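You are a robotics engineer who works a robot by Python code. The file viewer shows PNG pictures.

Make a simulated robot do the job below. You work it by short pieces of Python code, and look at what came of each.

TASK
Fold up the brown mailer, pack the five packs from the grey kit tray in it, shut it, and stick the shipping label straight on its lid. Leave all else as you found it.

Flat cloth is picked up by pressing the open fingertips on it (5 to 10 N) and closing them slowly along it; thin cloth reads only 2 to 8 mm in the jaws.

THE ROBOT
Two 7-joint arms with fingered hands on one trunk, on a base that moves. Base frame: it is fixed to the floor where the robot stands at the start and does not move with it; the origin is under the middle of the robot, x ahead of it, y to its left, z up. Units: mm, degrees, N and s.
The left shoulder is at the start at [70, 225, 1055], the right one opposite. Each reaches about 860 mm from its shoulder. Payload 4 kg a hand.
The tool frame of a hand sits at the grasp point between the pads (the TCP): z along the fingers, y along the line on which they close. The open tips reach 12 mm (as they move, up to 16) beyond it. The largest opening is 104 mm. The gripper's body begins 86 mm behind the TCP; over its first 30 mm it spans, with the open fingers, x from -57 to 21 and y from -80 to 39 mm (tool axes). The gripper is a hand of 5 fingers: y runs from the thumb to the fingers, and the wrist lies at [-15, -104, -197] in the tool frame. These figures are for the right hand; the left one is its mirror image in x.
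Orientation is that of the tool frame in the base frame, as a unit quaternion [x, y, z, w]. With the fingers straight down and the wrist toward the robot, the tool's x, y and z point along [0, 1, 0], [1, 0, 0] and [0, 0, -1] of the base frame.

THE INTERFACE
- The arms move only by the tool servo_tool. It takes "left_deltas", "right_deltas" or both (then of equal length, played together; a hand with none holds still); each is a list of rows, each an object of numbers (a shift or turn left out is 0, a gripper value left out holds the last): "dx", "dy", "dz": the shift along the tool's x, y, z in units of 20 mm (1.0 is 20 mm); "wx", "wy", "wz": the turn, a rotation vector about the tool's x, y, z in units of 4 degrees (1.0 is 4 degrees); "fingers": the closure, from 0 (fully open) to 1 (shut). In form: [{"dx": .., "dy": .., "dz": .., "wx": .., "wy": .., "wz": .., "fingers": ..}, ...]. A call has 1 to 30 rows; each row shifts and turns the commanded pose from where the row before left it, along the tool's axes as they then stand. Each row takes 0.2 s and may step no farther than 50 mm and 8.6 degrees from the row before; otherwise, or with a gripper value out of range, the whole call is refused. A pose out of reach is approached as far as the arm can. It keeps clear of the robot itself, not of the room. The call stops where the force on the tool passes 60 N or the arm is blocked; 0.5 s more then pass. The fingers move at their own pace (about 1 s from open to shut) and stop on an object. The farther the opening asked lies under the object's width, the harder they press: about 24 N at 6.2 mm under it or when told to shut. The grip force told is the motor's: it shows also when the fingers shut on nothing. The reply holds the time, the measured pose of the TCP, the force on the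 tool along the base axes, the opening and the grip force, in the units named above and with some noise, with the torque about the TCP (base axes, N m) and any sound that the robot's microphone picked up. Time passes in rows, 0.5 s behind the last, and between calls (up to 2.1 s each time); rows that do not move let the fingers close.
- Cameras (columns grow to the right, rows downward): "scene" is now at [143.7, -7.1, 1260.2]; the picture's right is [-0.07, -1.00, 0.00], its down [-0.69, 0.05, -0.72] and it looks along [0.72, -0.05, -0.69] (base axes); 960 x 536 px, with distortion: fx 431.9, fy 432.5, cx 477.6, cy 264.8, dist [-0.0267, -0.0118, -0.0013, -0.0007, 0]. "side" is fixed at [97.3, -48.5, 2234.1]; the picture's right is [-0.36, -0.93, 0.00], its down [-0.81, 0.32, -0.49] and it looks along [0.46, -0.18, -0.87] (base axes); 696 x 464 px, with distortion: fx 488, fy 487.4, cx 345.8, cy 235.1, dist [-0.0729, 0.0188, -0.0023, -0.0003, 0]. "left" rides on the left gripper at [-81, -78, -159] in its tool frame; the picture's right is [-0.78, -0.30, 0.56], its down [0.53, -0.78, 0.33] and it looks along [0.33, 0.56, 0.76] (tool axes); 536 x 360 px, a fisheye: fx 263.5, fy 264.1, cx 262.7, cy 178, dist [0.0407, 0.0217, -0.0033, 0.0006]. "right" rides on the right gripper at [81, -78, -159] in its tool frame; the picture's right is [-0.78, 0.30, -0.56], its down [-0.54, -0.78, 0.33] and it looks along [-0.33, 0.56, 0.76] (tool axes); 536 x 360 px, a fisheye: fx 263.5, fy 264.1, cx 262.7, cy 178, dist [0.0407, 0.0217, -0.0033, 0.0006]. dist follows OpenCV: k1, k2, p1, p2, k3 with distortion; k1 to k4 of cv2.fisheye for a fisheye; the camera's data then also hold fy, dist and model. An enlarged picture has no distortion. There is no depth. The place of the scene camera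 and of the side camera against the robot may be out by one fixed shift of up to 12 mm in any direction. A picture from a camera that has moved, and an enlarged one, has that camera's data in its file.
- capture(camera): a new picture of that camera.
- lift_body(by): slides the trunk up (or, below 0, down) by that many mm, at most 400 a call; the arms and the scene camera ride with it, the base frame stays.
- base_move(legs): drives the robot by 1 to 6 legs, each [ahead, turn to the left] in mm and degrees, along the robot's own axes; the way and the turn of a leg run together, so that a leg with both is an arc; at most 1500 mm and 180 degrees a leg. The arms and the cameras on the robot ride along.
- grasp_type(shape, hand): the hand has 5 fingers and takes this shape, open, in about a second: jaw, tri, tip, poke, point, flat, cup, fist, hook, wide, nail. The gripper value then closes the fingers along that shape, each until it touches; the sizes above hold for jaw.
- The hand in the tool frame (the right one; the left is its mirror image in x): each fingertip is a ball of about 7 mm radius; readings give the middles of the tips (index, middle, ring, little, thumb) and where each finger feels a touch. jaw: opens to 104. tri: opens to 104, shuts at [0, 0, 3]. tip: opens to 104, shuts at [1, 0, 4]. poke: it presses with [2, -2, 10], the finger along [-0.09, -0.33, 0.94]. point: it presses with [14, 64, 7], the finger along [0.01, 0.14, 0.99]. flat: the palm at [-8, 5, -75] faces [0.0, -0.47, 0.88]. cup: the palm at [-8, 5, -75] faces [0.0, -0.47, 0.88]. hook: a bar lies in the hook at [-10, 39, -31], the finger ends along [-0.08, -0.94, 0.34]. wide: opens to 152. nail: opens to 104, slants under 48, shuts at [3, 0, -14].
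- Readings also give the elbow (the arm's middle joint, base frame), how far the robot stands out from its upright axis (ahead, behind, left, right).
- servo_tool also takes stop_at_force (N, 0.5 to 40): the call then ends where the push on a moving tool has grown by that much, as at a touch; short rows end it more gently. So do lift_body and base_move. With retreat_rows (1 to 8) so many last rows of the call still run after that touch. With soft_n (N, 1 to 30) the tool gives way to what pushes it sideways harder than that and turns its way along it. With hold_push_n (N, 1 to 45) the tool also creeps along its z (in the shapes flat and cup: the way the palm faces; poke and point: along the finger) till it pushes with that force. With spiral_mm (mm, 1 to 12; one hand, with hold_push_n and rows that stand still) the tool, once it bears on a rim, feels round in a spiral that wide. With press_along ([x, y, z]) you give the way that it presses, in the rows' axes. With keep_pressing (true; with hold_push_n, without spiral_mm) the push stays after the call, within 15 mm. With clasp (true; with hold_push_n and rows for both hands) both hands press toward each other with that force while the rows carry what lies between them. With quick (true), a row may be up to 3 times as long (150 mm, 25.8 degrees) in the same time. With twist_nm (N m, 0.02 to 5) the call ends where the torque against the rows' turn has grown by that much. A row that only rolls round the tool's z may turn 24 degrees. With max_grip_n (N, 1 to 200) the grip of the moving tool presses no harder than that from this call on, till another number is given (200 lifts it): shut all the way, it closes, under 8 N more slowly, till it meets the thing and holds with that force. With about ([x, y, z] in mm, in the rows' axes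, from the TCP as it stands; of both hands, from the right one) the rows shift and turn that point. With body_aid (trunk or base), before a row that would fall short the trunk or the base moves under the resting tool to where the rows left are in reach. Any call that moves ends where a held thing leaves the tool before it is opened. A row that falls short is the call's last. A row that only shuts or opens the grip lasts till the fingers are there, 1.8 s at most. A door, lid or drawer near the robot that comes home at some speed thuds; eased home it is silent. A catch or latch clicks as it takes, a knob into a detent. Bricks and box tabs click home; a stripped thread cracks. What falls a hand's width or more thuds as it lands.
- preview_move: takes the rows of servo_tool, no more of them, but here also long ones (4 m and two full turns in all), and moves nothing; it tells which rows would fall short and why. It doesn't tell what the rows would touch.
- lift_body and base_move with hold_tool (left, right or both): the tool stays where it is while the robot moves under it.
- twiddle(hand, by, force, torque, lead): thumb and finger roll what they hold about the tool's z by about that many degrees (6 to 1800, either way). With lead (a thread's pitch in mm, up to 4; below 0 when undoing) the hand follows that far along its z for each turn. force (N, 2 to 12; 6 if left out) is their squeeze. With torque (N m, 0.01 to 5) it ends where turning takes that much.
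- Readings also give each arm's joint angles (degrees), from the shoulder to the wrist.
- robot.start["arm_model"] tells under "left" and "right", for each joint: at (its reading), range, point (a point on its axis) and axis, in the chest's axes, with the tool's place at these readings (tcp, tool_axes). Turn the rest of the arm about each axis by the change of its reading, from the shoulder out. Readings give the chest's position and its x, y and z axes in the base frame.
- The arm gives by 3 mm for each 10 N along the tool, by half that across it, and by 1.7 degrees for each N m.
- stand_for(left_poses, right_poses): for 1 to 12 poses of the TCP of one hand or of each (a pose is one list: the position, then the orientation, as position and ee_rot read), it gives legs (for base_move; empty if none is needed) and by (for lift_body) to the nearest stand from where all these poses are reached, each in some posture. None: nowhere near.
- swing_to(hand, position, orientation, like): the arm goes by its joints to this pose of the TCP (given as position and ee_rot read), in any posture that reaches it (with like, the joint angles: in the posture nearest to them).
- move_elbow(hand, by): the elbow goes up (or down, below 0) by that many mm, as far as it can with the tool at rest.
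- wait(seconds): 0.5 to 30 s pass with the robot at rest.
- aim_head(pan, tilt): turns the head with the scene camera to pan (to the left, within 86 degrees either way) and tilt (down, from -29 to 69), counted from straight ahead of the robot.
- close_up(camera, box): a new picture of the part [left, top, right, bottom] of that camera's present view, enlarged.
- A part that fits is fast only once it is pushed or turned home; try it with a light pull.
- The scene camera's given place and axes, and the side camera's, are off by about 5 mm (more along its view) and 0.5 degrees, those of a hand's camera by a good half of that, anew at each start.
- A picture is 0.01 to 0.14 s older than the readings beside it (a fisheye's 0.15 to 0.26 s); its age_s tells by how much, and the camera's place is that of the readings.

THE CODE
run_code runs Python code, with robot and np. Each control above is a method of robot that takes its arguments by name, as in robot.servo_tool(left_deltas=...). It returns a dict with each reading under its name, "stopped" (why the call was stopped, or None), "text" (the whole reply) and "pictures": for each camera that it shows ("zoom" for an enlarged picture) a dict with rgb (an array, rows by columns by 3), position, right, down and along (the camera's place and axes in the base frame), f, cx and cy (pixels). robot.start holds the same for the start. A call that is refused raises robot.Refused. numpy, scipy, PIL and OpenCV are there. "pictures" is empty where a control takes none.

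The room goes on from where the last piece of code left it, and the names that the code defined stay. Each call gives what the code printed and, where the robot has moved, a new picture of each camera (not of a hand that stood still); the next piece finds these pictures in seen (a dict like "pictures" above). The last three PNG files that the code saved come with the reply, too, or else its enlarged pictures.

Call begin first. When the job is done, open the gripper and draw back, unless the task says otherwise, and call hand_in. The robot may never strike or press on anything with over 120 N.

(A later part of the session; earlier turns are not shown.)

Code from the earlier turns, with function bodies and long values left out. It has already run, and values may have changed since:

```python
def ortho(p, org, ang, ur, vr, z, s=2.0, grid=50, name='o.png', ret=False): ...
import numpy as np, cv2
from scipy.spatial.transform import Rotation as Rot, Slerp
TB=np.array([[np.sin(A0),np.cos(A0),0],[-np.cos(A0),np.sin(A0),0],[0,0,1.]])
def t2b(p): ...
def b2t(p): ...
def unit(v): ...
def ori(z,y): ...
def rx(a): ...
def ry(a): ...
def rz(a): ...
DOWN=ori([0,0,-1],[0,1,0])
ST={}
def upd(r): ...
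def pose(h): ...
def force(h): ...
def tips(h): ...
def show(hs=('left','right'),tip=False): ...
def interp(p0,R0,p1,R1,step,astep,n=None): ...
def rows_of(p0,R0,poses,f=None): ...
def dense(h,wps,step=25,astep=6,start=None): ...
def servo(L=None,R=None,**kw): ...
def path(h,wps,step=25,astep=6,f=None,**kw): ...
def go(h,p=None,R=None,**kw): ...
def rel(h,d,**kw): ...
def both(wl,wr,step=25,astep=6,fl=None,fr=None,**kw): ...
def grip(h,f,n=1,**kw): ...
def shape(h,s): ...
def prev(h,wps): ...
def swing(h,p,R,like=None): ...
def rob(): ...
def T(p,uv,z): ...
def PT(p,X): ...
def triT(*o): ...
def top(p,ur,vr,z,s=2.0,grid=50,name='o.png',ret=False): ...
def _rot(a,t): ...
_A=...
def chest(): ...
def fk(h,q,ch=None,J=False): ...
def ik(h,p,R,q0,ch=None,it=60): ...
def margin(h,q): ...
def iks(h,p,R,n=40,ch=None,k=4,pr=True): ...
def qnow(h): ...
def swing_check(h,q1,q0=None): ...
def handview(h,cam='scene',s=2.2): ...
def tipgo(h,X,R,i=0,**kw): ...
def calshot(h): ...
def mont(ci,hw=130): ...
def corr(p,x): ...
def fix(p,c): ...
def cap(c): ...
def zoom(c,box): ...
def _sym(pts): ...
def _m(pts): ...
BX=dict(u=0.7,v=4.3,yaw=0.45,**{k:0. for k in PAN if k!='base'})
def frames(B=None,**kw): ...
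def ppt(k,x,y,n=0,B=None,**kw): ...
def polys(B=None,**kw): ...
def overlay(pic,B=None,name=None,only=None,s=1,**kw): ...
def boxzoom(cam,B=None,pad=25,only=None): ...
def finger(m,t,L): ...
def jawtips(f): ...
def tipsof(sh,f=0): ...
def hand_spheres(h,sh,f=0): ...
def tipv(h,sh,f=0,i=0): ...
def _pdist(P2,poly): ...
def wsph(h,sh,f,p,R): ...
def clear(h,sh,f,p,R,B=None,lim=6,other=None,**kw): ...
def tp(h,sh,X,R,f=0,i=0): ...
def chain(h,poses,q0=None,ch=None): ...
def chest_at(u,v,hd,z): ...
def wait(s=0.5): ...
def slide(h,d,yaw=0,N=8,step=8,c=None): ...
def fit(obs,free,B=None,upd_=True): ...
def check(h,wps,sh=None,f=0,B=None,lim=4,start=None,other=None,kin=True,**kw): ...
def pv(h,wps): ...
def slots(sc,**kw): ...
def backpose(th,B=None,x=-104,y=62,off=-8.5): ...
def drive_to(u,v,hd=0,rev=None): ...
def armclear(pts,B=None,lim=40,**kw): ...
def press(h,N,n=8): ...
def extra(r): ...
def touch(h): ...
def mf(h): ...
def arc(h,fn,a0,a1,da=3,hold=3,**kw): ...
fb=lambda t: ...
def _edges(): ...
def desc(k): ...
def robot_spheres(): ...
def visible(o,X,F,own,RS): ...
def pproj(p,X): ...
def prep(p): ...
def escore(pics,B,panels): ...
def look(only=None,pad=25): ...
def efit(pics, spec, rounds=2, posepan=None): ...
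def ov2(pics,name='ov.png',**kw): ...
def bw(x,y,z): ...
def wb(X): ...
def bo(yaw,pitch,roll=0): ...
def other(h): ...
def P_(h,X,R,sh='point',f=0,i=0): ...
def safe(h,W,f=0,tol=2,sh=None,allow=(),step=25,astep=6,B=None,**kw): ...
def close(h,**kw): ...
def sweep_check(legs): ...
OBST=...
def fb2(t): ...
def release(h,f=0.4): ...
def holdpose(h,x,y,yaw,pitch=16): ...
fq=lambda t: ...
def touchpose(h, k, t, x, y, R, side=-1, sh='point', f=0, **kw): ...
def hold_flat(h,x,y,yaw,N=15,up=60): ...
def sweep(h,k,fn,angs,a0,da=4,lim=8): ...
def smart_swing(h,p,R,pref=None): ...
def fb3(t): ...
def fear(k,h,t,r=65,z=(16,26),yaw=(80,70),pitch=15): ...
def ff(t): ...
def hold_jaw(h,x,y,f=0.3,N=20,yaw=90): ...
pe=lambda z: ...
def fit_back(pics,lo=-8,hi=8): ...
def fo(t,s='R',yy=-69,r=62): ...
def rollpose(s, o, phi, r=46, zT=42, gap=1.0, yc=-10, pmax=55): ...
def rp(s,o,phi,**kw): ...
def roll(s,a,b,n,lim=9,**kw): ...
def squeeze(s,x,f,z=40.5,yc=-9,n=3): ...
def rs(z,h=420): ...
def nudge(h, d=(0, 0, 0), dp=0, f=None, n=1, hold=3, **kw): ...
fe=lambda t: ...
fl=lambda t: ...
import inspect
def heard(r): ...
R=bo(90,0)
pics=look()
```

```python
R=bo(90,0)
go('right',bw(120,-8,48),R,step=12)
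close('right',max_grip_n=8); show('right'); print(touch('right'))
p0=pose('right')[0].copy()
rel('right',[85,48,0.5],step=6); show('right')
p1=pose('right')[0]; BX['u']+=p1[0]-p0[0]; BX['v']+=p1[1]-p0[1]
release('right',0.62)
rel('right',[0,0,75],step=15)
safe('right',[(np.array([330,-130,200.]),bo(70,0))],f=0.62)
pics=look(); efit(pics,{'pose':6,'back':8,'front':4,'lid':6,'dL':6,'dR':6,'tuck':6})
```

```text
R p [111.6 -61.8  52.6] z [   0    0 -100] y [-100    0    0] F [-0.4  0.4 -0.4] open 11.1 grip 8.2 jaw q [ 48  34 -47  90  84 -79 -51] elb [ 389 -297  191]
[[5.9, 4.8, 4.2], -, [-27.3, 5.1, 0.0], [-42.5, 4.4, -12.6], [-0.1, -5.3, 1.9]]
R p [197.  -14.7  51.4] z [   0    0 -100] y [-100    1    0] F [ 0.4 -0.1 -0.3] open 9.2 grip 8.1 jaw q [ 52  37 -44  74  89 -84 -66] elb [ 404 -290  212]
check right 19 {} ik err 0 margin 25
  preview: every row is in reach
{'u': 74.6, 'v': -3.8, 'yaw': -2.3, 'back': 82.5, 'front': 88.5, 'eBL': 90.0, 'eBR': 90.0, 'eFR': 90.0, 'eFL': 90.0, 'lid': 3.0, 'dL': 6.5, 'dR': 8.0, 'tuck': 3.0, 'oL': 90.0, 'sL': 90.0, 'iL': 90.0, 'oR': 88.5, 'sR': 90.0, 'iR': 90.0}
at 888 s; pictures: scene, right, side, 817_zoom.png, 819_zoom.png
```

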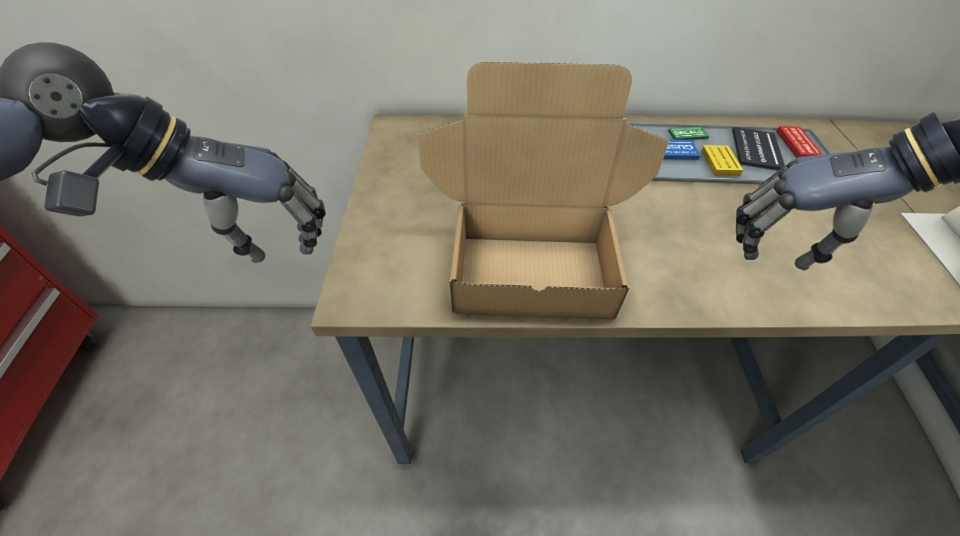

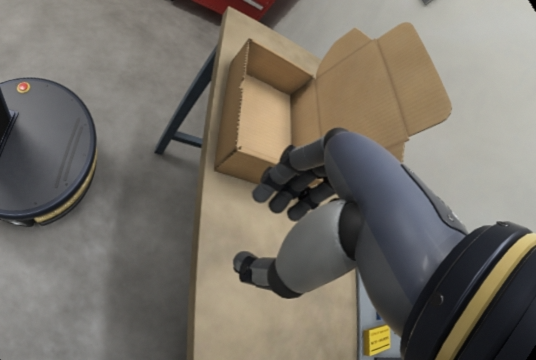

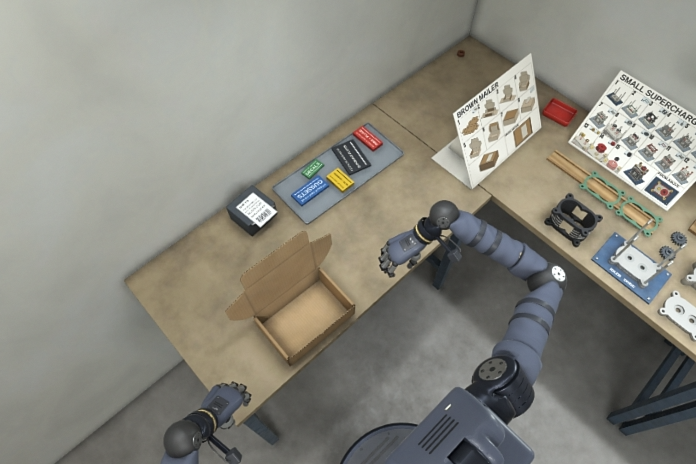

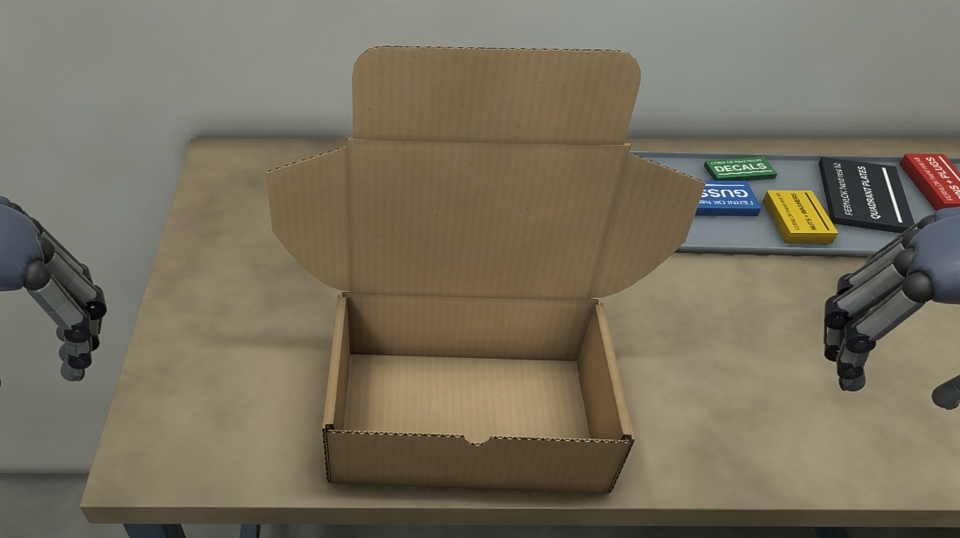

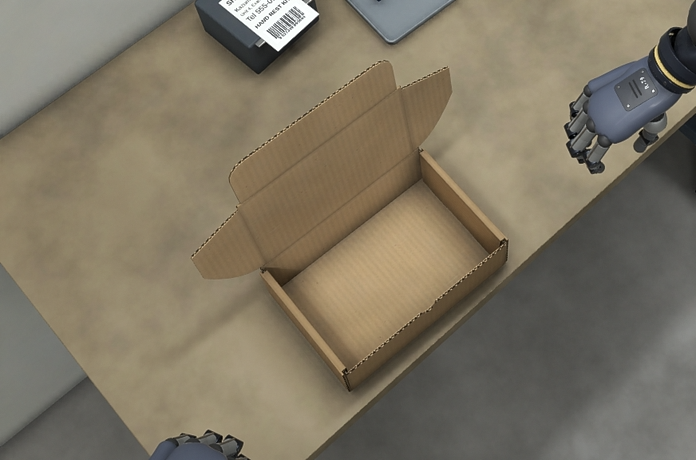

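```python
print(OBST)
zs=zoom('side',[268,110,412,226])
top(zs,(280,800),(210,480),20,s=2.0,grid=50,name='o.png')
```

```text
[('table', (-266, -103, -80), (850, 520, 0)), ('table2', (825, -2000, -80), (1500, 520, 150)), ('disp', (125, 300, 0), (275, 500, 85)), ('card', (800, -50, 0), (1200, 170, 360)), ('wall', (-2000, 520, -800), (2000, 600, 1500))]
at 888 s; pictures: o.png
```

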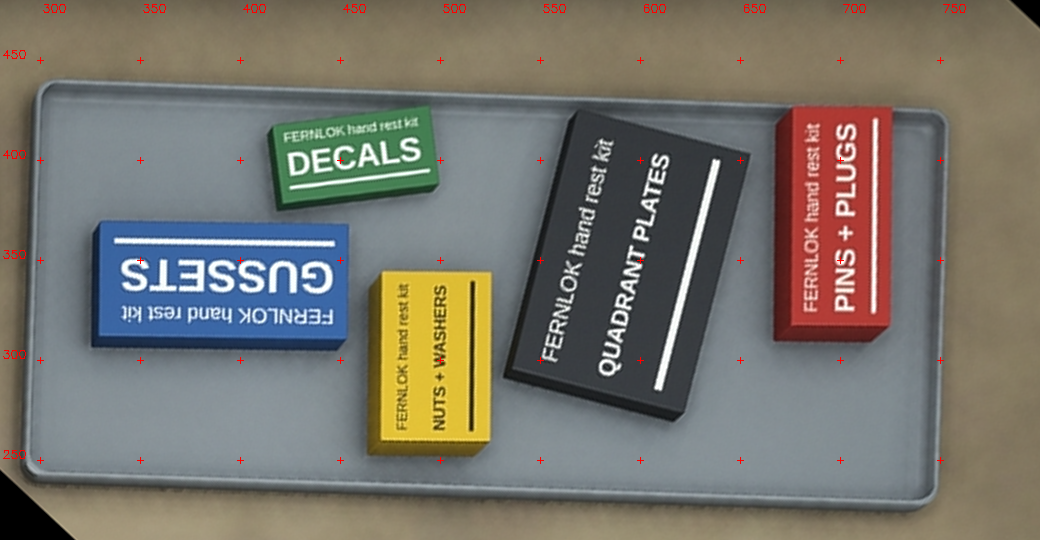

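```python
def P7(p,R): return t2b(p).tolist()+Rot.from_matrix(TB@R).as_quat().tolist()
def Y(a): return rz(a)@DOWN
picks={'yellow':((495,302,13),0),'black':((597,355,10),76),'blue':((378,340,11),0),'green':((458,398,9),98),'red':((700,365,13),90)}
def st(ps):
    r=robot.stand_for(right_poses=[P7(np.array(p,float),Y(a)) for p,a in ps]); 
    u,v,hd=rob(); c=np.array([u,v,0.])
    if r.get('legs') is not None:
        for d,t in r['legs']:
            for i in range(20): hd+=t/20; c=c+rz(hd)@[0,d/20,0]
    print(r['text'][:200].replace('\n',' | '),'->',c[:2].round(),round(hd))
st(list(picks.values()))
st(list(picks.values())+[((137,-15,13),88),((30,-10,13),88)])
st(list(picks.values())+[((147,-7,13),0),((43,0,13),0)])
sc=cap('scene')
for uv in [(404,461),(750,459),(400,420),(405,345)]: print(uv,T(sc,uv,-819))
print(triT((sc,(925,343)),(cap('side'),(455,232))))
print(_A['right']['rng'].tolist(), fk('right',qnow('right'))[2], chest()[0])
```

```text
legs: [[0.0, -39.8], [585.8, 0.0], [0.0, 39.8]] | by: 0.0 -> [ 364. -132.] 0
legs: [[0.0, -45.0], [530.3, 0.0], [0.0, 60.0]] | by: -100.0 -> [ 364. -207.] 15
legs: [[0.0, -51.3], [480.2, 0.0], [0.0, 81.3]] | by: -100.0 -> [ 364. -282.] 30
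(404, 461) [-241.3  -65.4 -819. ]
(750, 459) [ 818.1  -61.5 -819. ]
(400, 420) [-268.8   60.8 -819. ]
(405, 345) [-284.5  335.4 -819. ]
(array([ 640.9, -128.4,   17.1]), [18.0, 18.0])
[[-66.0, 170.0], [-23.0, 147.0], [-147.0, 147.0], [2.0, 144.0], [-164.0, 164.0], [-115.0, 115.0], [-172.0, 172.0]] [[ 145.4 -515.3  369. ]
 [ 215.4 -515.2  369. ]
 [ 310.  -496.2  346.8]
 [ 528.2 -432.8  300.3]
 [ 508.4 -337.6  328.5]
 [ 429.  -153.9  394.5]
 [ 398.2 -142.2  350.5]] [  -9.3 -585.4  368.9]
at 888 s; pictures: scene, side
```

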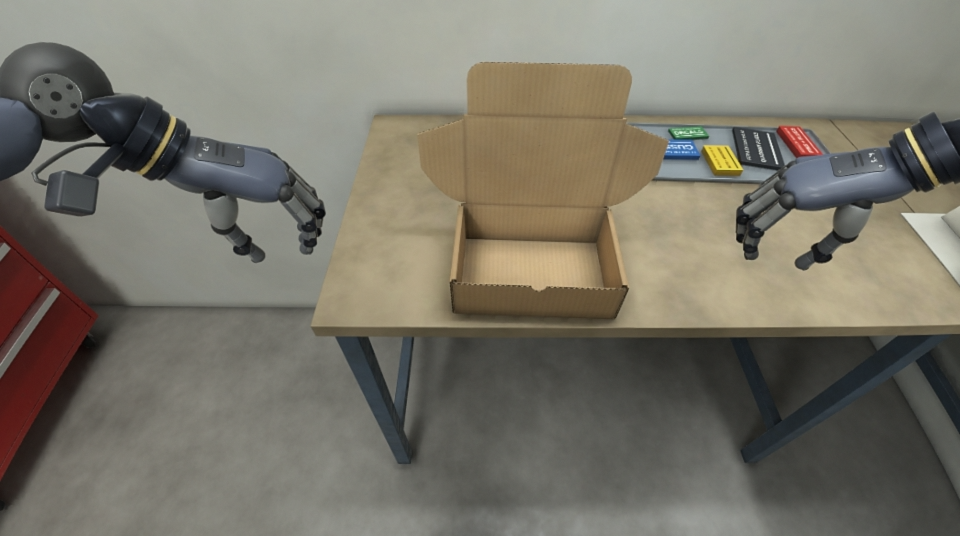

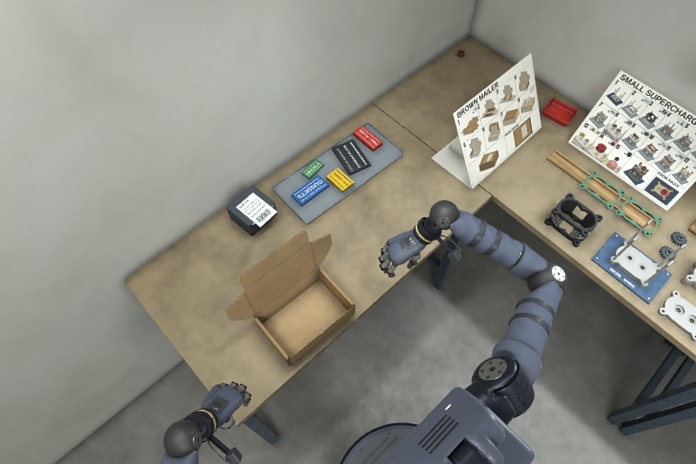

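```python
print(robot.start['left_position'],robot.start['left_joint angles'],robot.start['chest position'],robot.start['right_joint angles'])
print(TB.T@(np.array(robot.start['left_position'])-np.array(robot.start['chest position'])))
def best(h,p,R,ch,n=24):
    o=[x for x in iks(h,np.array(p,float),R,n=n,ch=ch,pr=False) if x[1][1]<85]
    return None if not o else (round(o[0][0]),np.round(o[0][1]).astype(int).tolist(),np.round(o[0][2]).astype(int).tolist())
for stand in [(380,-300,25,290),(400,-290,35,290)]:
    ch=chest_at(*stand); print(stand)
    for k,(p,a) in list(picks.items())+[('pl0R',((147,-7,13),0)),('pl0L',((43,0,13),0)),('pl0Lhi',((43,0,130),0)),('pl90R',((137,-15,13),88)),('pl90L',((30,-10,13),88)),('pl90Lhi',((30,-10,130),88))]:
        print('  ',k,best('right',p,Y(a),ch))
```

```text
[575.2, 162.1, 1093.8] [88.8, 27.0, -42.2, 93.4, 54.4, -115.2, 43.7] [0.4, 0.5, 1054.4] [-6.0, 131.9, 31.2, 110.8, 113.1, -62.9, 41.3]
[ 61.3 593.9  39.4]
(380, -300, 25, 290)
   yellow (23, [38, 69, -45, 121, 39, -80, 71], [792, 68, 197])
   black (44, [28, 72, -24, 80, -76, 71, 123], [807, 52, 201])
   blue (24, [70, 52, -78, 106, -140, 82, -99], [691, 150, 218])
   green (31, [59, 48, -45, 60, 97, -84, -71], [683, 143, 183])
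   red (32, [56, 76, -59, 56, -58, 83, 89], [803, 71, 244])
   pl0R (11, [100, -12, -111, 110, -108, 96, -32], [341, 106, 340])
   pl0L (1, [73, -19, -91, 84, -138, 114, -60], [316, 68, 199])
   pl0Lhi (1, [95, -20, -87, 85, -116, 114, -57], [309, 78, 316])
   pl90R (23, [71, 18, -88, 121, -132, 67, -137], [500, 167, 186])
   pl90L (25, [80, 2, -95, 98, -124, 57, -138], [407, 149, 232])
   pl90Lhi (25, [94, 2, -88, 99, -108, 62, -140], [406, 153, 316])
(400, -290, 35, 290)
   yellow (15, [-7, 76, -2, 129, -142, 81, -105], [800, 88, 207])
   black (41, [-20, 68, 29, 90, 99, -74, -54], [811, 55, 177])
   blue (24, [104, 62, -123, 114, -132, 71, -80], [680, 196, 321])
   green (36, [42, 64, -34, 73, -78, 79, 114], [715, 159, 186])
   red (30, [-28, 77, 31, 67, 115, -85, -86], [818, 70, 225])
   pl0R (11, [94, -5, -108, 112, -110, 104, -28], [319, 137, 310])
   pl0L (7, [97, -16, -110, 87, -106, 96, -41], [276, 86, 323])
   pl0Lhi (9, [113, -14, -103, 88, -93, 98, -47], [295, 78, 410])
   pl90R (18, [112, 12, -126, 126, -139, 40, -90], [409, 177, 400])
   pl90L (33, [74, 10, -88, 103, -130, 65, -135], [391, 176, 203])
   pl90Lhi (32, [89, 9, -83, 104, -114, 70, -135], [382, 185, 288])
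at 888 s; pictures: none, as the robot has not moved
```

```python
sd=cap('side')
for uv in [(472,189),(541,126),(432,158),(458,137)]: print(uv,T(sd,uv,0))
print(T(sc,(902,213),0))
r=upd(robot.aim_head(pan=-55,tilt=30)); sc2=cap('scene'); zs2=zoom('side',[400,30,600,200])
```

```text
(472, 189) [818.5 -35.3   0. ]
(541, 126) [1243.8  -29.1    0. ]
(432, 158) [816.9 153.2   0. ]
(458, 137) [963.4 153.3   0. ]
[817.9 155.7   0. ]
at 890 s; pictures: scene, side, 831_zoom.png
```

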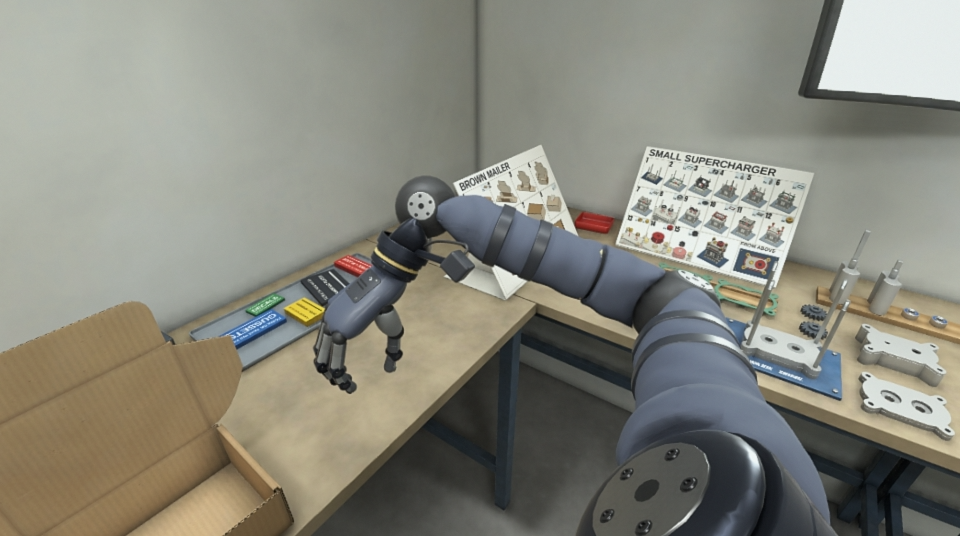

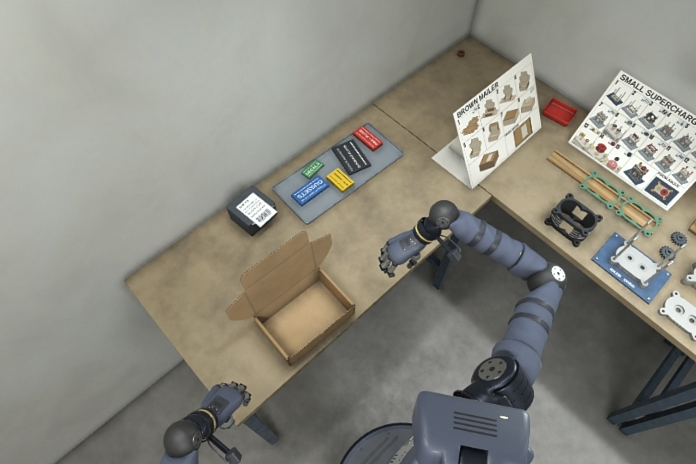

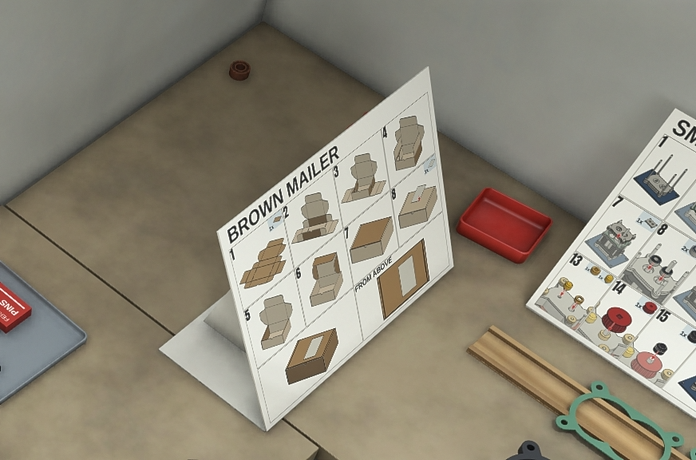

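```python
upd(robot.aim_head(pan=0,tilt=50))
def cardclear(pts):
    s=np.linspace(0,1,12); C=np.r_[pts[5]+np.outer(s,pts[3]-pts[5]),pts[3]+np.outer(s,pts[1]-pts[3])]
    a=np.array([-35,0.]); d=unit([105,300.]); t=np.clip((C[:,1:]-a)@d,0,320); dd=np.linalg.norm(C[:,1:]-a-np.outer(t,d),axis=1)
    return float((np.hypot(np.maximum(818-C[:,0],0),dd)-60).min())
def allik(h,p,R,ch,n=30):
    o=[x for x in iks(h,np.array(p,float),R,n=n,ch=ch,pr=False) if x[1][1]<85]
    return [(round(x[0]),np.round(x[1]).astype(int).tolist(),np.round(x[2]).astype(int).tolist(),round(cardclear(fk(h,x[1],ch)[2]))) for x in o]
for stand in [(340,-320,10,300)]:
    ch=chest_at(*stand); print(stand)
    for k,(p,a) in [('red-',((700,370,13),-90)),('blk-',((597,352,10),-104)),('blk+',((597,352,10),76)),('grn-',((458,400,9),-82)),('grn+',((458,400,9),98)),('blue',picks['blue']),('yel',picks['yellow'])]:
        print('  ',k)
        for x in allik('right',p,Y(a),ch)[:3]: print('      ',x)
```

```text
(340, -320, 10, 300)
   red-
       (19, [58, -4, 40, 59, -70, -90, 63], [490, 71, 140], 253)
       (18, [55, 2, 27, 59, -58, -97, 66], [522, 66, 124], 230)
       (18, [59, -5, 42, 59, -73, -89, 62], [486, 72, 144], 255)
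   blk-
       (20, [97, 26, -127, 55, 91, -94, 140], [628, 108, 323], 135)
       (15, [98, 25, -132, 55, -85, 92, -40], [621, 109, 331], 143)
       (12, [59, -11, 34, 55, -74, -103, 84], [446, 62, 146], 279)
   blk+
       (49, [78, 53, -86, 57, -58, 66, 108], [759, 40, 255], 1)
       (46, [73, 52, -76, 57, 116, -69, -70], [758, 37, 241], 1)
       (36, [59, 47, -47, 57, 96, -79, -67], [743, 33, 193], 15)
   grn-
       (23, [90, 7, -119, 36, 82, -92, 122], [515, 116, 289], 236)
       (17, [93, 5, -130, 36, -87, 88, -58], [506, 116, 302], 243)
       (12, [78, 9, -81, 36, 44, -103, 116], [525, 112, 237], 228)
   grn+
   blue
       (46, [81, 34, -94, 89, 47, -69, 76], [665, 94, 256], 97)
       (29, [52, 25, -49, 89, 24, -86, 52], [631, 55, 123], 132)
       (27, [76, 34, -86, 89, -137, 72, -108], [666, 90, 233], 97)
   yel
       (39, [81, 55, -94, 105, 46, -65, 72], [768, 34, 266], -5)
       (32, [42, 44, -42, 105, 32, -83, 50], [736, 0, 129], 23)
       (32, [42, 44, -41, 105, 32, -83, 49], [735, 0, 127], 24)
at 892 s; pictures: scene, side
```

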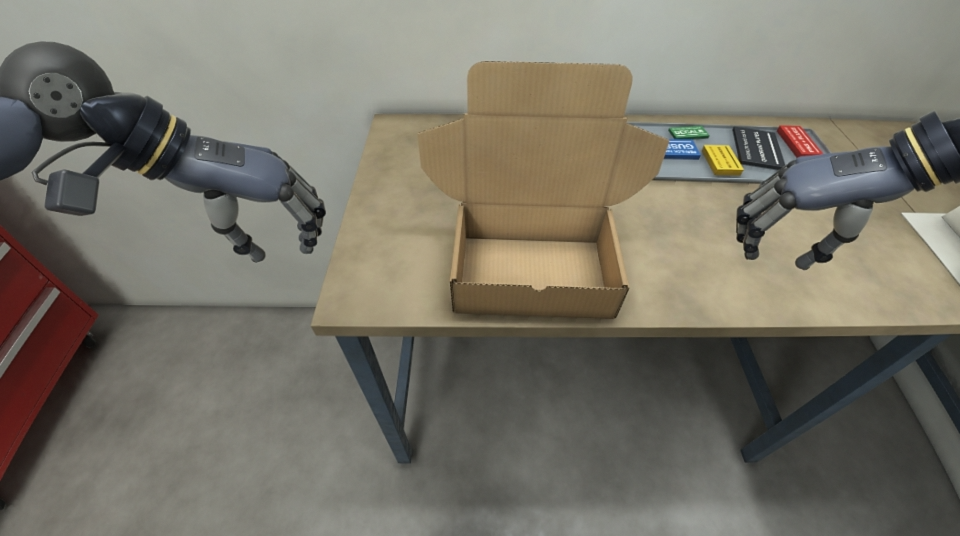

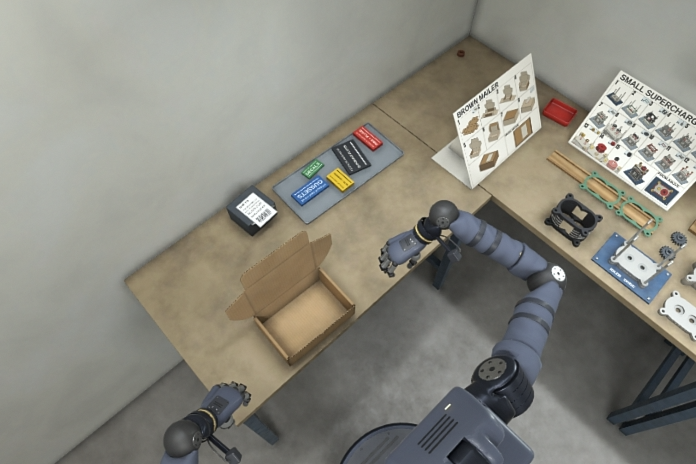

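```python
OBST[3]=('card',(815,-40,0),(1250,160,310))
u0,v0,h0=rob()
safe('left',[(np.array([-350,-200,200.]),Y(-40)),(np.array([u0-480,v0+270,170.]),Y(-5))],f=0.65)
safe('right',[(np.array([u0+230,v0+400,210.]),Y(30))],f=0.62)
show()
def legs_to(u,v,hd,rev=False):
    u0,v0,h0=rob(); d=np.hypot(u-u0,v-v0); a=np.degrees(np.arctan2(-(u-u0),v-v0)); w=lambda x:(x+180)%360-180
    if rev: a=w(a+180); d=-d
    return [[0,float(w(a-h0))],[float(d),0],[0,float(w(hd-a))]]
for rev in (False,True):
    L_=legs_to(250,-500,0,rev); print(L_); sweep_check(L_)
```

```text
check left 33 {} ik err 0 margin 0
  preview: every row is in reach
check right 13 {} ik err 0 margin 5
  preview: every row is in reach
L p [-489.1 -311.8  167.8] z [   0    0 -100] y [  9 100   0] F [ 0.1  0.4 -0.1] open 35.7 grip 0.1 jaw q [ 82 132 -88 132 -84  46 173] elb [-492 -723  400]
R p [ 221.9 -185.2  211.7] z [   0    0 -100] y [-49  87   0] F [ 0.8  1.2 -0.2] open 39.9 grip 0.1 jaw q [ 43  74 -29 140  76 -76  30] elb [ 530 -430  310]
[[0, -72.41583145563534], [272.8735436180096, 0], [0, 72.21583145563534]]
sweep (-13, 'lid')
[[0, 107.58416854436467], [-272.8735436180096, 0], [0, -107.78416854436466]]
sweep (-16, 'tuck')
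at 897 s; pictures: scene, right, left, side
```

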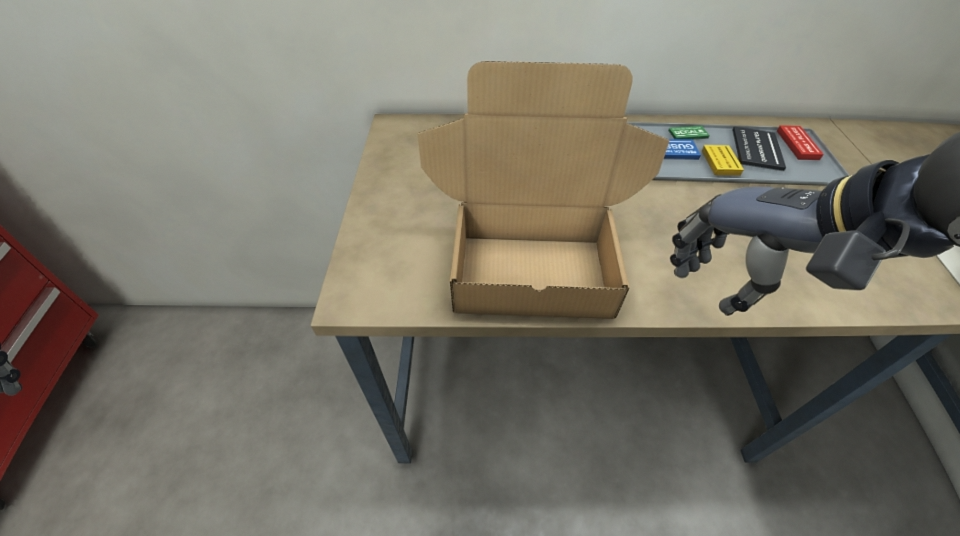

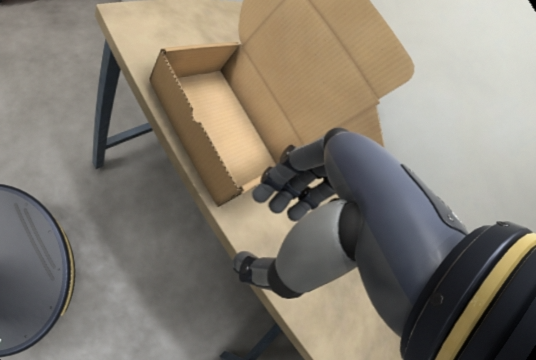

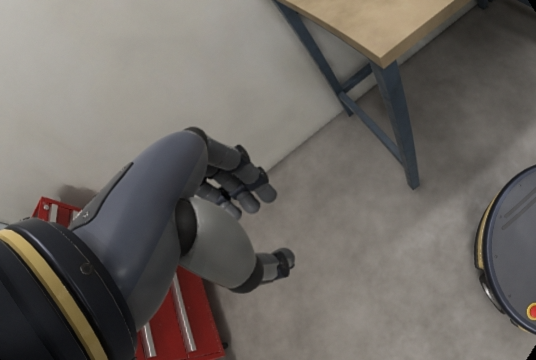

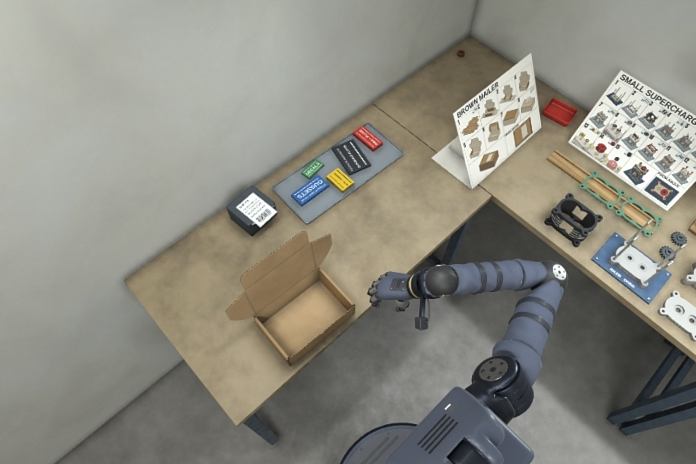

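```python
def drive(legs,need=25):
    assert sweep_check(legs)>=need
    r=upd(robot.base_move(legs=[[float(a),float(b)] for a,b in legs])); extra(r)
    if r['stopped']: print('STOPPED',r['stopped'])
    print('robot',rob().round(1)); return r
drive([[-100,0],[0,-80],[262,0],[0,80],[130,0]])
show()
```

```text
sweep (72, 'sR')
robot [ 251.4 -503.2   -1.2]
L p [-222.4 -217.4  166.8] z [   0    0 -100] y [11 99  0] F [0.2 1.3 0.4] open 35.7 grip 0.0 jaw q [ 80 133 -87 132 -83  45 172] elb [-238 -629  411]
R p [ 490.9 -108.9  210.6] z [   0    0 -100] y [-47  88   0] F [ 0.3 -0.1  0.3] open 39.9 grip 0.0 jaw q [ 44  74 -30 140  76 -76  30] elb [ 792 -366  311]
at 908 s; pictures: scene, right, left, side
```

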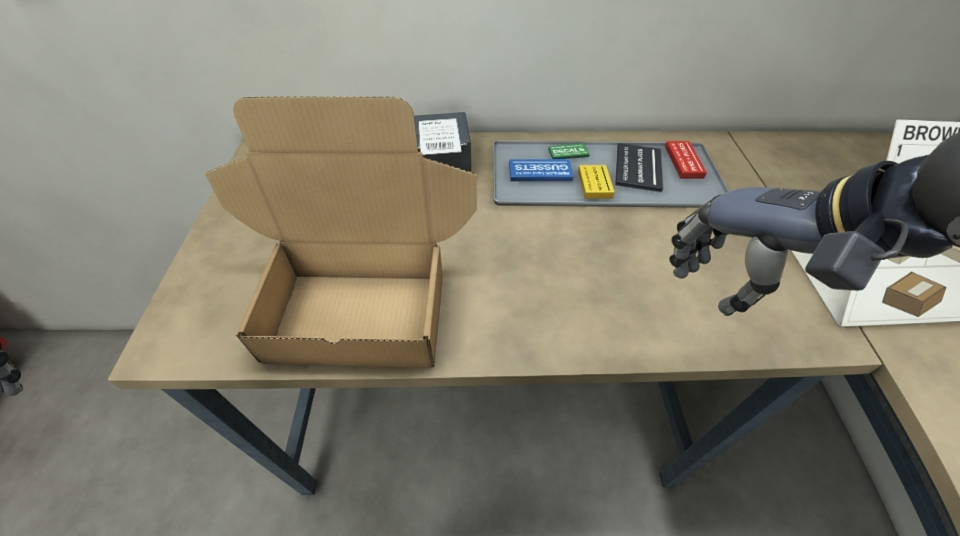

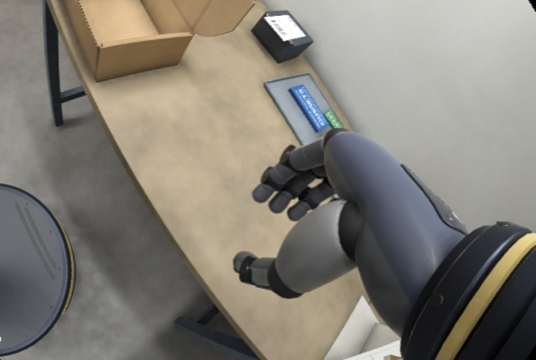

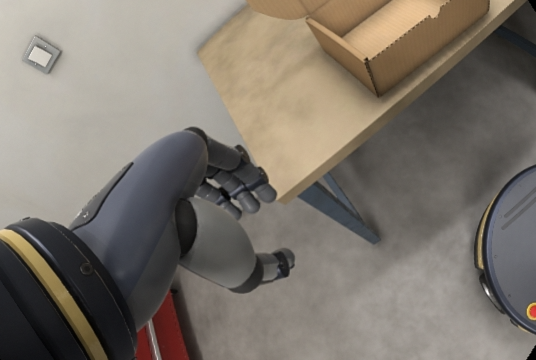

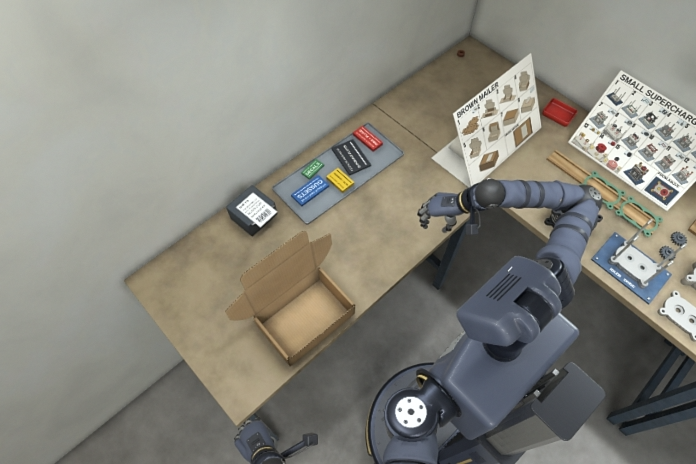

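```python
zA=zoom('scene',[490,105,735,243])
pics=look(); b0=dict(BX); efit(pics[:1],{'pose':6}); BX.update(b0)
safe('right',[(np.array([450,100,190.]),Y(0))],f=0.62)
drive([[205,0]])
show()
upd(robot.lift_body(by=-50)); print(chest()[0]); show()
zB=zoom('scene',[490,130,800,304])
```

```text
{'u': 76.5, 'v': -3.9, 'yaw': -2.3, 'back': 82.5, 'front': 88.5, 'eBL': 90.0, 'eBR': 90.0, 'eFR': 90.0, 'eFL': 90.0, 'lid': 3.0, 'dL': 6.5, 'dR': 8.0, 'tuck': 3.0, 'oL': 90.0, 'sL': 90.0, 'iL': 90.0, 'oR': 88.5, 'sR': 90.0, 'iR': 90.0}
check right 22 {} ik err 0 margin 6
  preview: every row is in reach
sweep (82, 'card')
robot [ 256.3 -300.    -1.8]
L p [-214.5  -13.3  168.3] z [   0    0 -100] y [12 99  0] F [-0.4 -0.3 -0.3] open 35.7 grip 0.0 jaw q [ 80 133 -87 132 -83  45 172] elb [-227 -421  405]
R p [458.2 300.2 191.4] z [   0    0 -100] y [  0 100   0] F [-0.4  0.7  0.2] open 39.9 grip 0.0 jaw q [ 62  37 -48 102  43 -91  44] elb [678   3 253]
[ 256.9 -299.8  320.3]
L p [-215.4  -13.   117.4] z [   0    0 -100] y [11 99  0] F [0.4 0.8 0. ] open 35.7 grip 0.1 jaw q [ 80 133 -87 132 -83  45 172] elb [-228 -423  360]
R p [458.1 300.6 140.5] z [   0    0 -100] y [  0 100   0] F [ 0.2 -0.6 -0.3] open 39.9 grip 0.1 jaw q [ 62  37 -48 102  44 -91  44] elb [678   4 204]
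at 914 s; pictures: scene, right, left, side, 844_zoom.png, 846_zoom.png, 851_zoom.png
```

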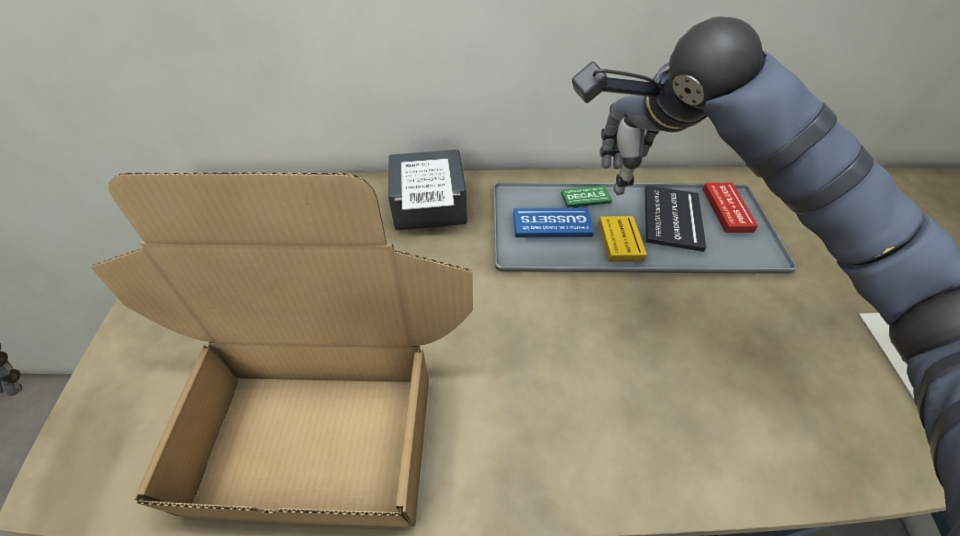

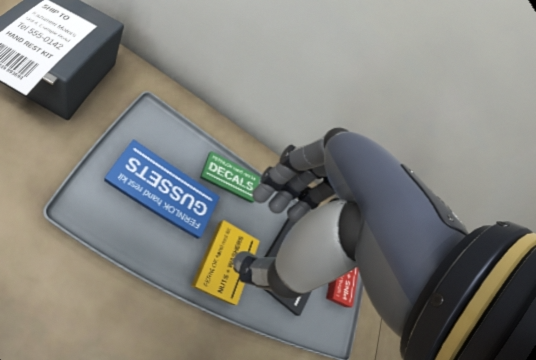

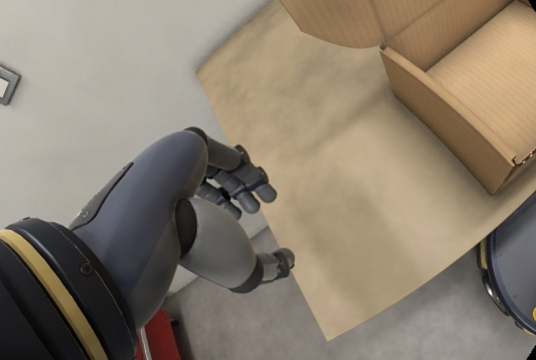

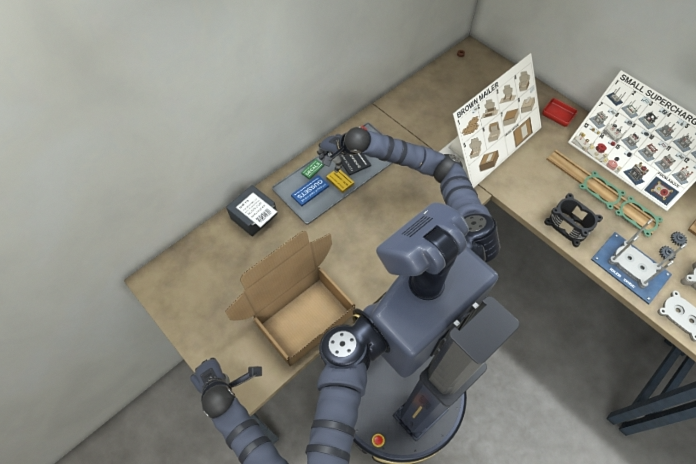

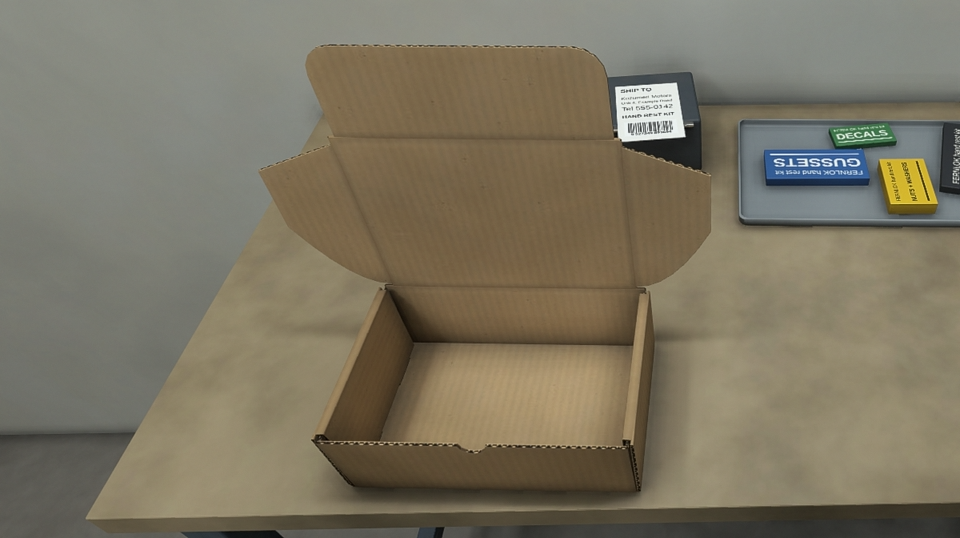

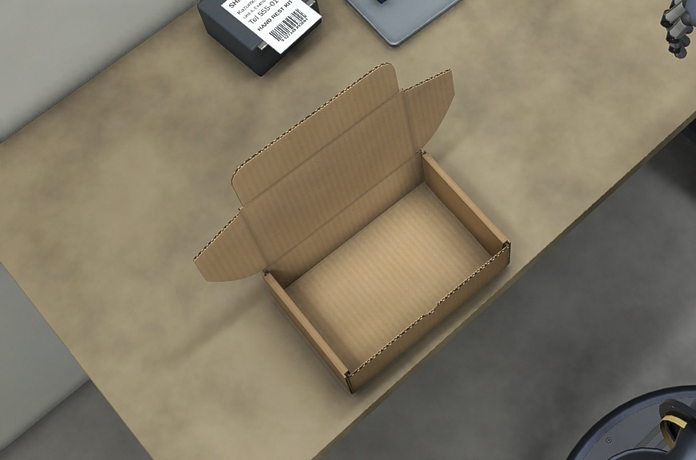

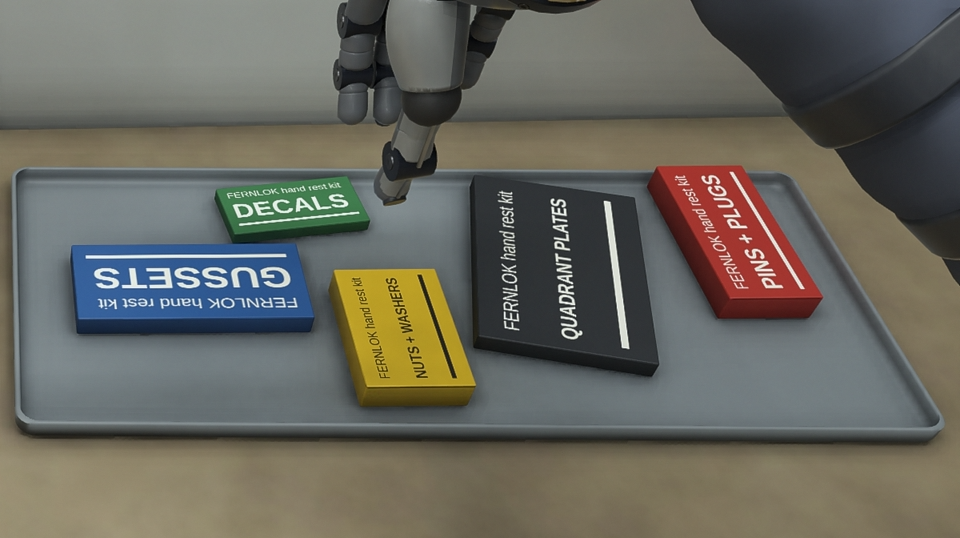

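```python
def o2px(x,y): return pproj(zs,np.array([[280+x/2,480-y/2,20.]]))[0]
C_={'blue':[((98,221),(71,245)),((349,224),(297,242)),((347,340),(314,317)),((97,338),(77,320))],
'green':[((273,127),(215,188)),((429,106),(348,176)),((439,184),(370,218)),((283,205),(234,231))],
'yellow':[((382,271),(334,270)),((492,272),(435,268)),((491,442),(476,384)),((381,440),(365,387))],
'black':[((576,110),(476,175)),((751,153),(635,196)),((686,412),(659,364)),((511,368),(478,336))],
'red':[((790,106),(657,166)),((892,107),(742,165)),((891,326),(823,297)),((789,325),(730,298))]}
bot={'blue':[(77,333),(312,331)],'green':[(234,243),(368,229)],'yellow':[(364,406),(469,405)],'black':[(476,347),(653,376)],'red':[(719,318),(809,318)]}
PK={}
for k,cs in C_.items():
    X_=[triT((zs,o2px(*a)),(zB,b)) for a,b in cs]; Xs=np.array([x[0] for x in X_]); zt=Xs[:,2].mean()
    Xs2=np.array([T(zB,b,zt) for a,b in cs])
    # floor from the vertical edges
    zf=[]
    for c,b in zip((Xs2[3],Xs2[2]),bot[k]):
        zz=np.arange(-10,20,.25); e=np.linalg.norm(pproj(zB,np.c_[np.tile(c[:2],(len(zz),1)),zz])-b,axis=1); zf.append(zz[e.argmin()])
    a=(Xs[1]-Xs[0]+Xs[2]-Xs[3])/2; b=(Xs[0]-Xs[3]+Xs[1]-Xs[2])/2
    PK[k]=dict(c=Xs.mean(0),w=np.linalg.norm(a[:2]),l=np.linalg.norm(b[:2]),yaw=np.degrees((np.arctan2(a[1],a[0])+np.arctan2(-b[0],b[1]))/2),h=zt-np.mean(zf))
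    print(k,{q:np.round(w,1) for q,w in PK[k].items()},'floor',zf,'err',[x[1][0] for x in X_])
for a,b in [((46,83),(22,170)),((938,112),(783,175)),((24,462),(17,418)),((930,499),(940,424))]: print(triT((zs,o2px(*a)),(zB,b)))
top(zB,(280,800),(210,480),12,s=2.0,grid=50,name='o.png')
```

```text
blue {'c': array([393.6, 342.3,  15.4]), 'w': np.float64(125.3), 'l': np.float64(59.0), 'yaw': np.float64(-1.1), 'h': np.float64(10.0)} floor [np.float64(5.5), np.float64(5.25)] err [0.6, 0.7, 0.2, 0.4]
green {'c': array([461.3, 406.1,  13.8]), 'w': np.float64(81.2), 'l': np.float64(41.3), 'yaw': np.float64(7.0), 'h': np.float64(8.4)} floor [np.float64(5.0), np.float64(5.75)] err [0.3, 0.8, 0.6, 0.5]
yellow {'c': array([498.7, 302.3,  19.1]), 'w': np.float64(54.0), 'l': np.float64(85.8), 'yaw': np.float64(-1.7), 'h': np.float64(14.2)} floor [np.float64(6.0), np.float64(3.75)] err [0.4, 0.4, 0.1, 0.2]
black {'c': array([600.5, 354.1,  11.9]), 'w': np.float64(89.8), 'l': np.float64(133.5), 'yaw': np.float64(-14.4), 'h': np.float64(8.3)} floor [np.float64(4.25), np.float64(3.0)] err [1.4, 0.6, 0.0, 0.4]
red {'c': array([702. , 372.6,  18.5]), 'w': np.float64(50.6), 'l': np.float64(109.7), 'yaw': np.float64(-0.4), 'h': np.float64(15.0)} floor [np.float64(4.0), np.float64(3.0)] err [1.4, 0.8, 0.3, 1.0]
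(array([307.9, 446.6,   8. ]), [0.9, 0.9])
(array([759. , 431.9,   6.6]), [1.3, 1.3])
(array([296.7, 256.2,   5. ]), [0.2, 0.2])
(array([749.8, 233.8,  12.8]), [0.2, 0.2])
at 914 s; pictures: o.png
```

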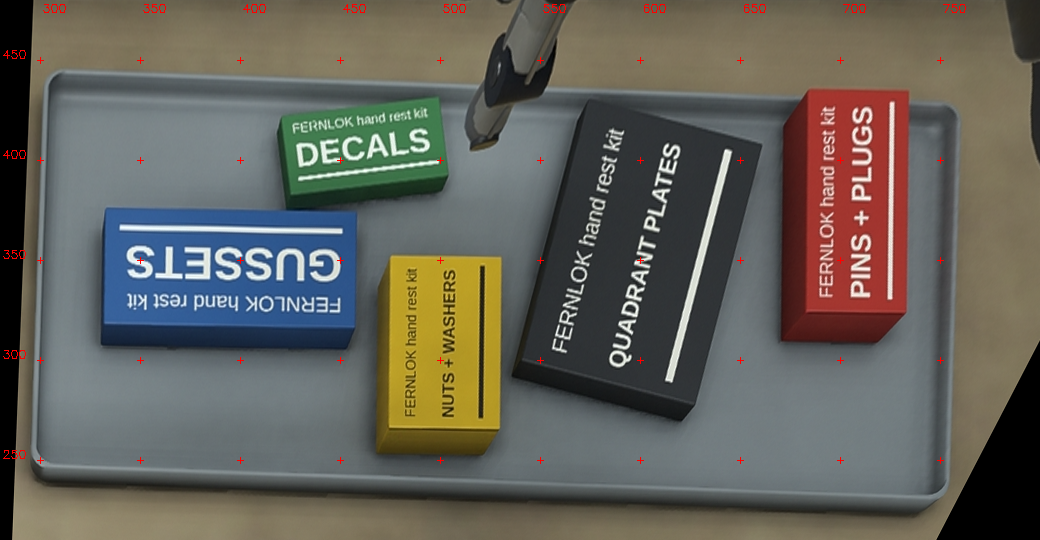

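```python
for f in (0,.1,.2,.3,.4,.5,.6): print(f,np.round(tipsof('jaw',f),1).tolist())
def tilt_for(f):
    t=tipsof('jaw',f); return np.degrees(np.arctan2(t[1][2]-t[4][2],t[1][1]-t[4][1]))
def G(yaw,f): return rz(yaw)@rx(tilt_for(f))@DOWN
def rgo(p,R,h='right',step=25,astep=6,**kw):
    # guarded transit: model check, elbow check, preview
    W=[(np.array(p,float),R)]; c=chain(h,dense(h,W,20,6)); cc=min(cardclear(fk(h,x[2])[2]) for x in c); ac={}
    for x in c: ac.update(armclear(fk(h,x[2])[2],lim=20))
    assert cc>15 and not ac,(cc,ac)
    f=round(float(np.clip(1-ST[h+'_opening']/104,0,1)),1)
    r=safe(h,W,f=f,step=step,astep=astep,**kw); show(h); print('  card',round(cardclear(fk(h,qnow(h))[2]))); return r
R=G(-1.7,0.17)
grip('right',0.07,3)
rgo((492.5,305,45),R); print(np.round(tips('right'),1))
zz=zoom('scene',[560,170,700,290]); zs_=zoom('side',[310,150,380,200])
```

```text
0 [[6.0, 57.5, 3.5], [-11.0, 58.2, 4.0], [-27.5, 59.2, 0.3], [-42.5, 57.0, -18.5], [0.2, -58.8, 3.0]]
0.1 [[6.0, 52.5, 3.5], [-11.0, 53.2, 4.0], [-27.5, 54.2, 0.3], [-42.5, 52.3, -17.1], [0.2, -53.8, 3.0]]
0.2 [[6.0, 47.5, 3.5], [-11.0, 48.2, 4.0], [-27.5, 49.2, 0.3], [-42.5, 47.6, -15.7], [0.2, -48.8, 3.0]]
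0.3 [[6.0, 42.5, 3.5], [-11.0, 43.2, 4.0], [-27.5, 44.2, 0.3], [-42.5, 42.9, -14.3], [0.2, -43.8, 3.0]]
0.4 [[6.0, 37.5, 3.5], [-11.0, 38.2, 4.0], [-27.5, 39.2, 0.3], [-42.5, 38.2, -12.9], [0.2, -38.8, 3.0]]
0.5 [[6.0, 32.5, 3.5], [-11.0, 33.2, 4.0], [-27.5, 34.2, 0.3], [-42.5, 33.5, -11.5], [0.2, -33.8, 3.0]]
0.6 [[6.0, 27.5, 3.5], [-11.0, 28.2, 4.0], [-27.5, 29.2, 0.3], [-42.5, 28.8, -11.5], [0.2, -28.8, 3.0]]
check right 11 {} ik err 0 margin 25
  preview: every row is in reach
R p [491.1 305.1  44.2] z [   0    1 -100] y [  3 100   1] F [-0.3 -0.3 -0.8] open 97.0 grip 0.1 jaw q [ 50  41 -49 100  37 -78  44] elb [694 -37 165]
  card 74
[[486.3 358.3  39.8]
 [503.1 360.8  40.6]
 [521.  360.6  45.2]
 [536.  355.8  61.4]
 [489.3 249.5  40.7]]
at 916 s; pictures: scene, right, side, 856_zoom.png, 857_zoom.png
```

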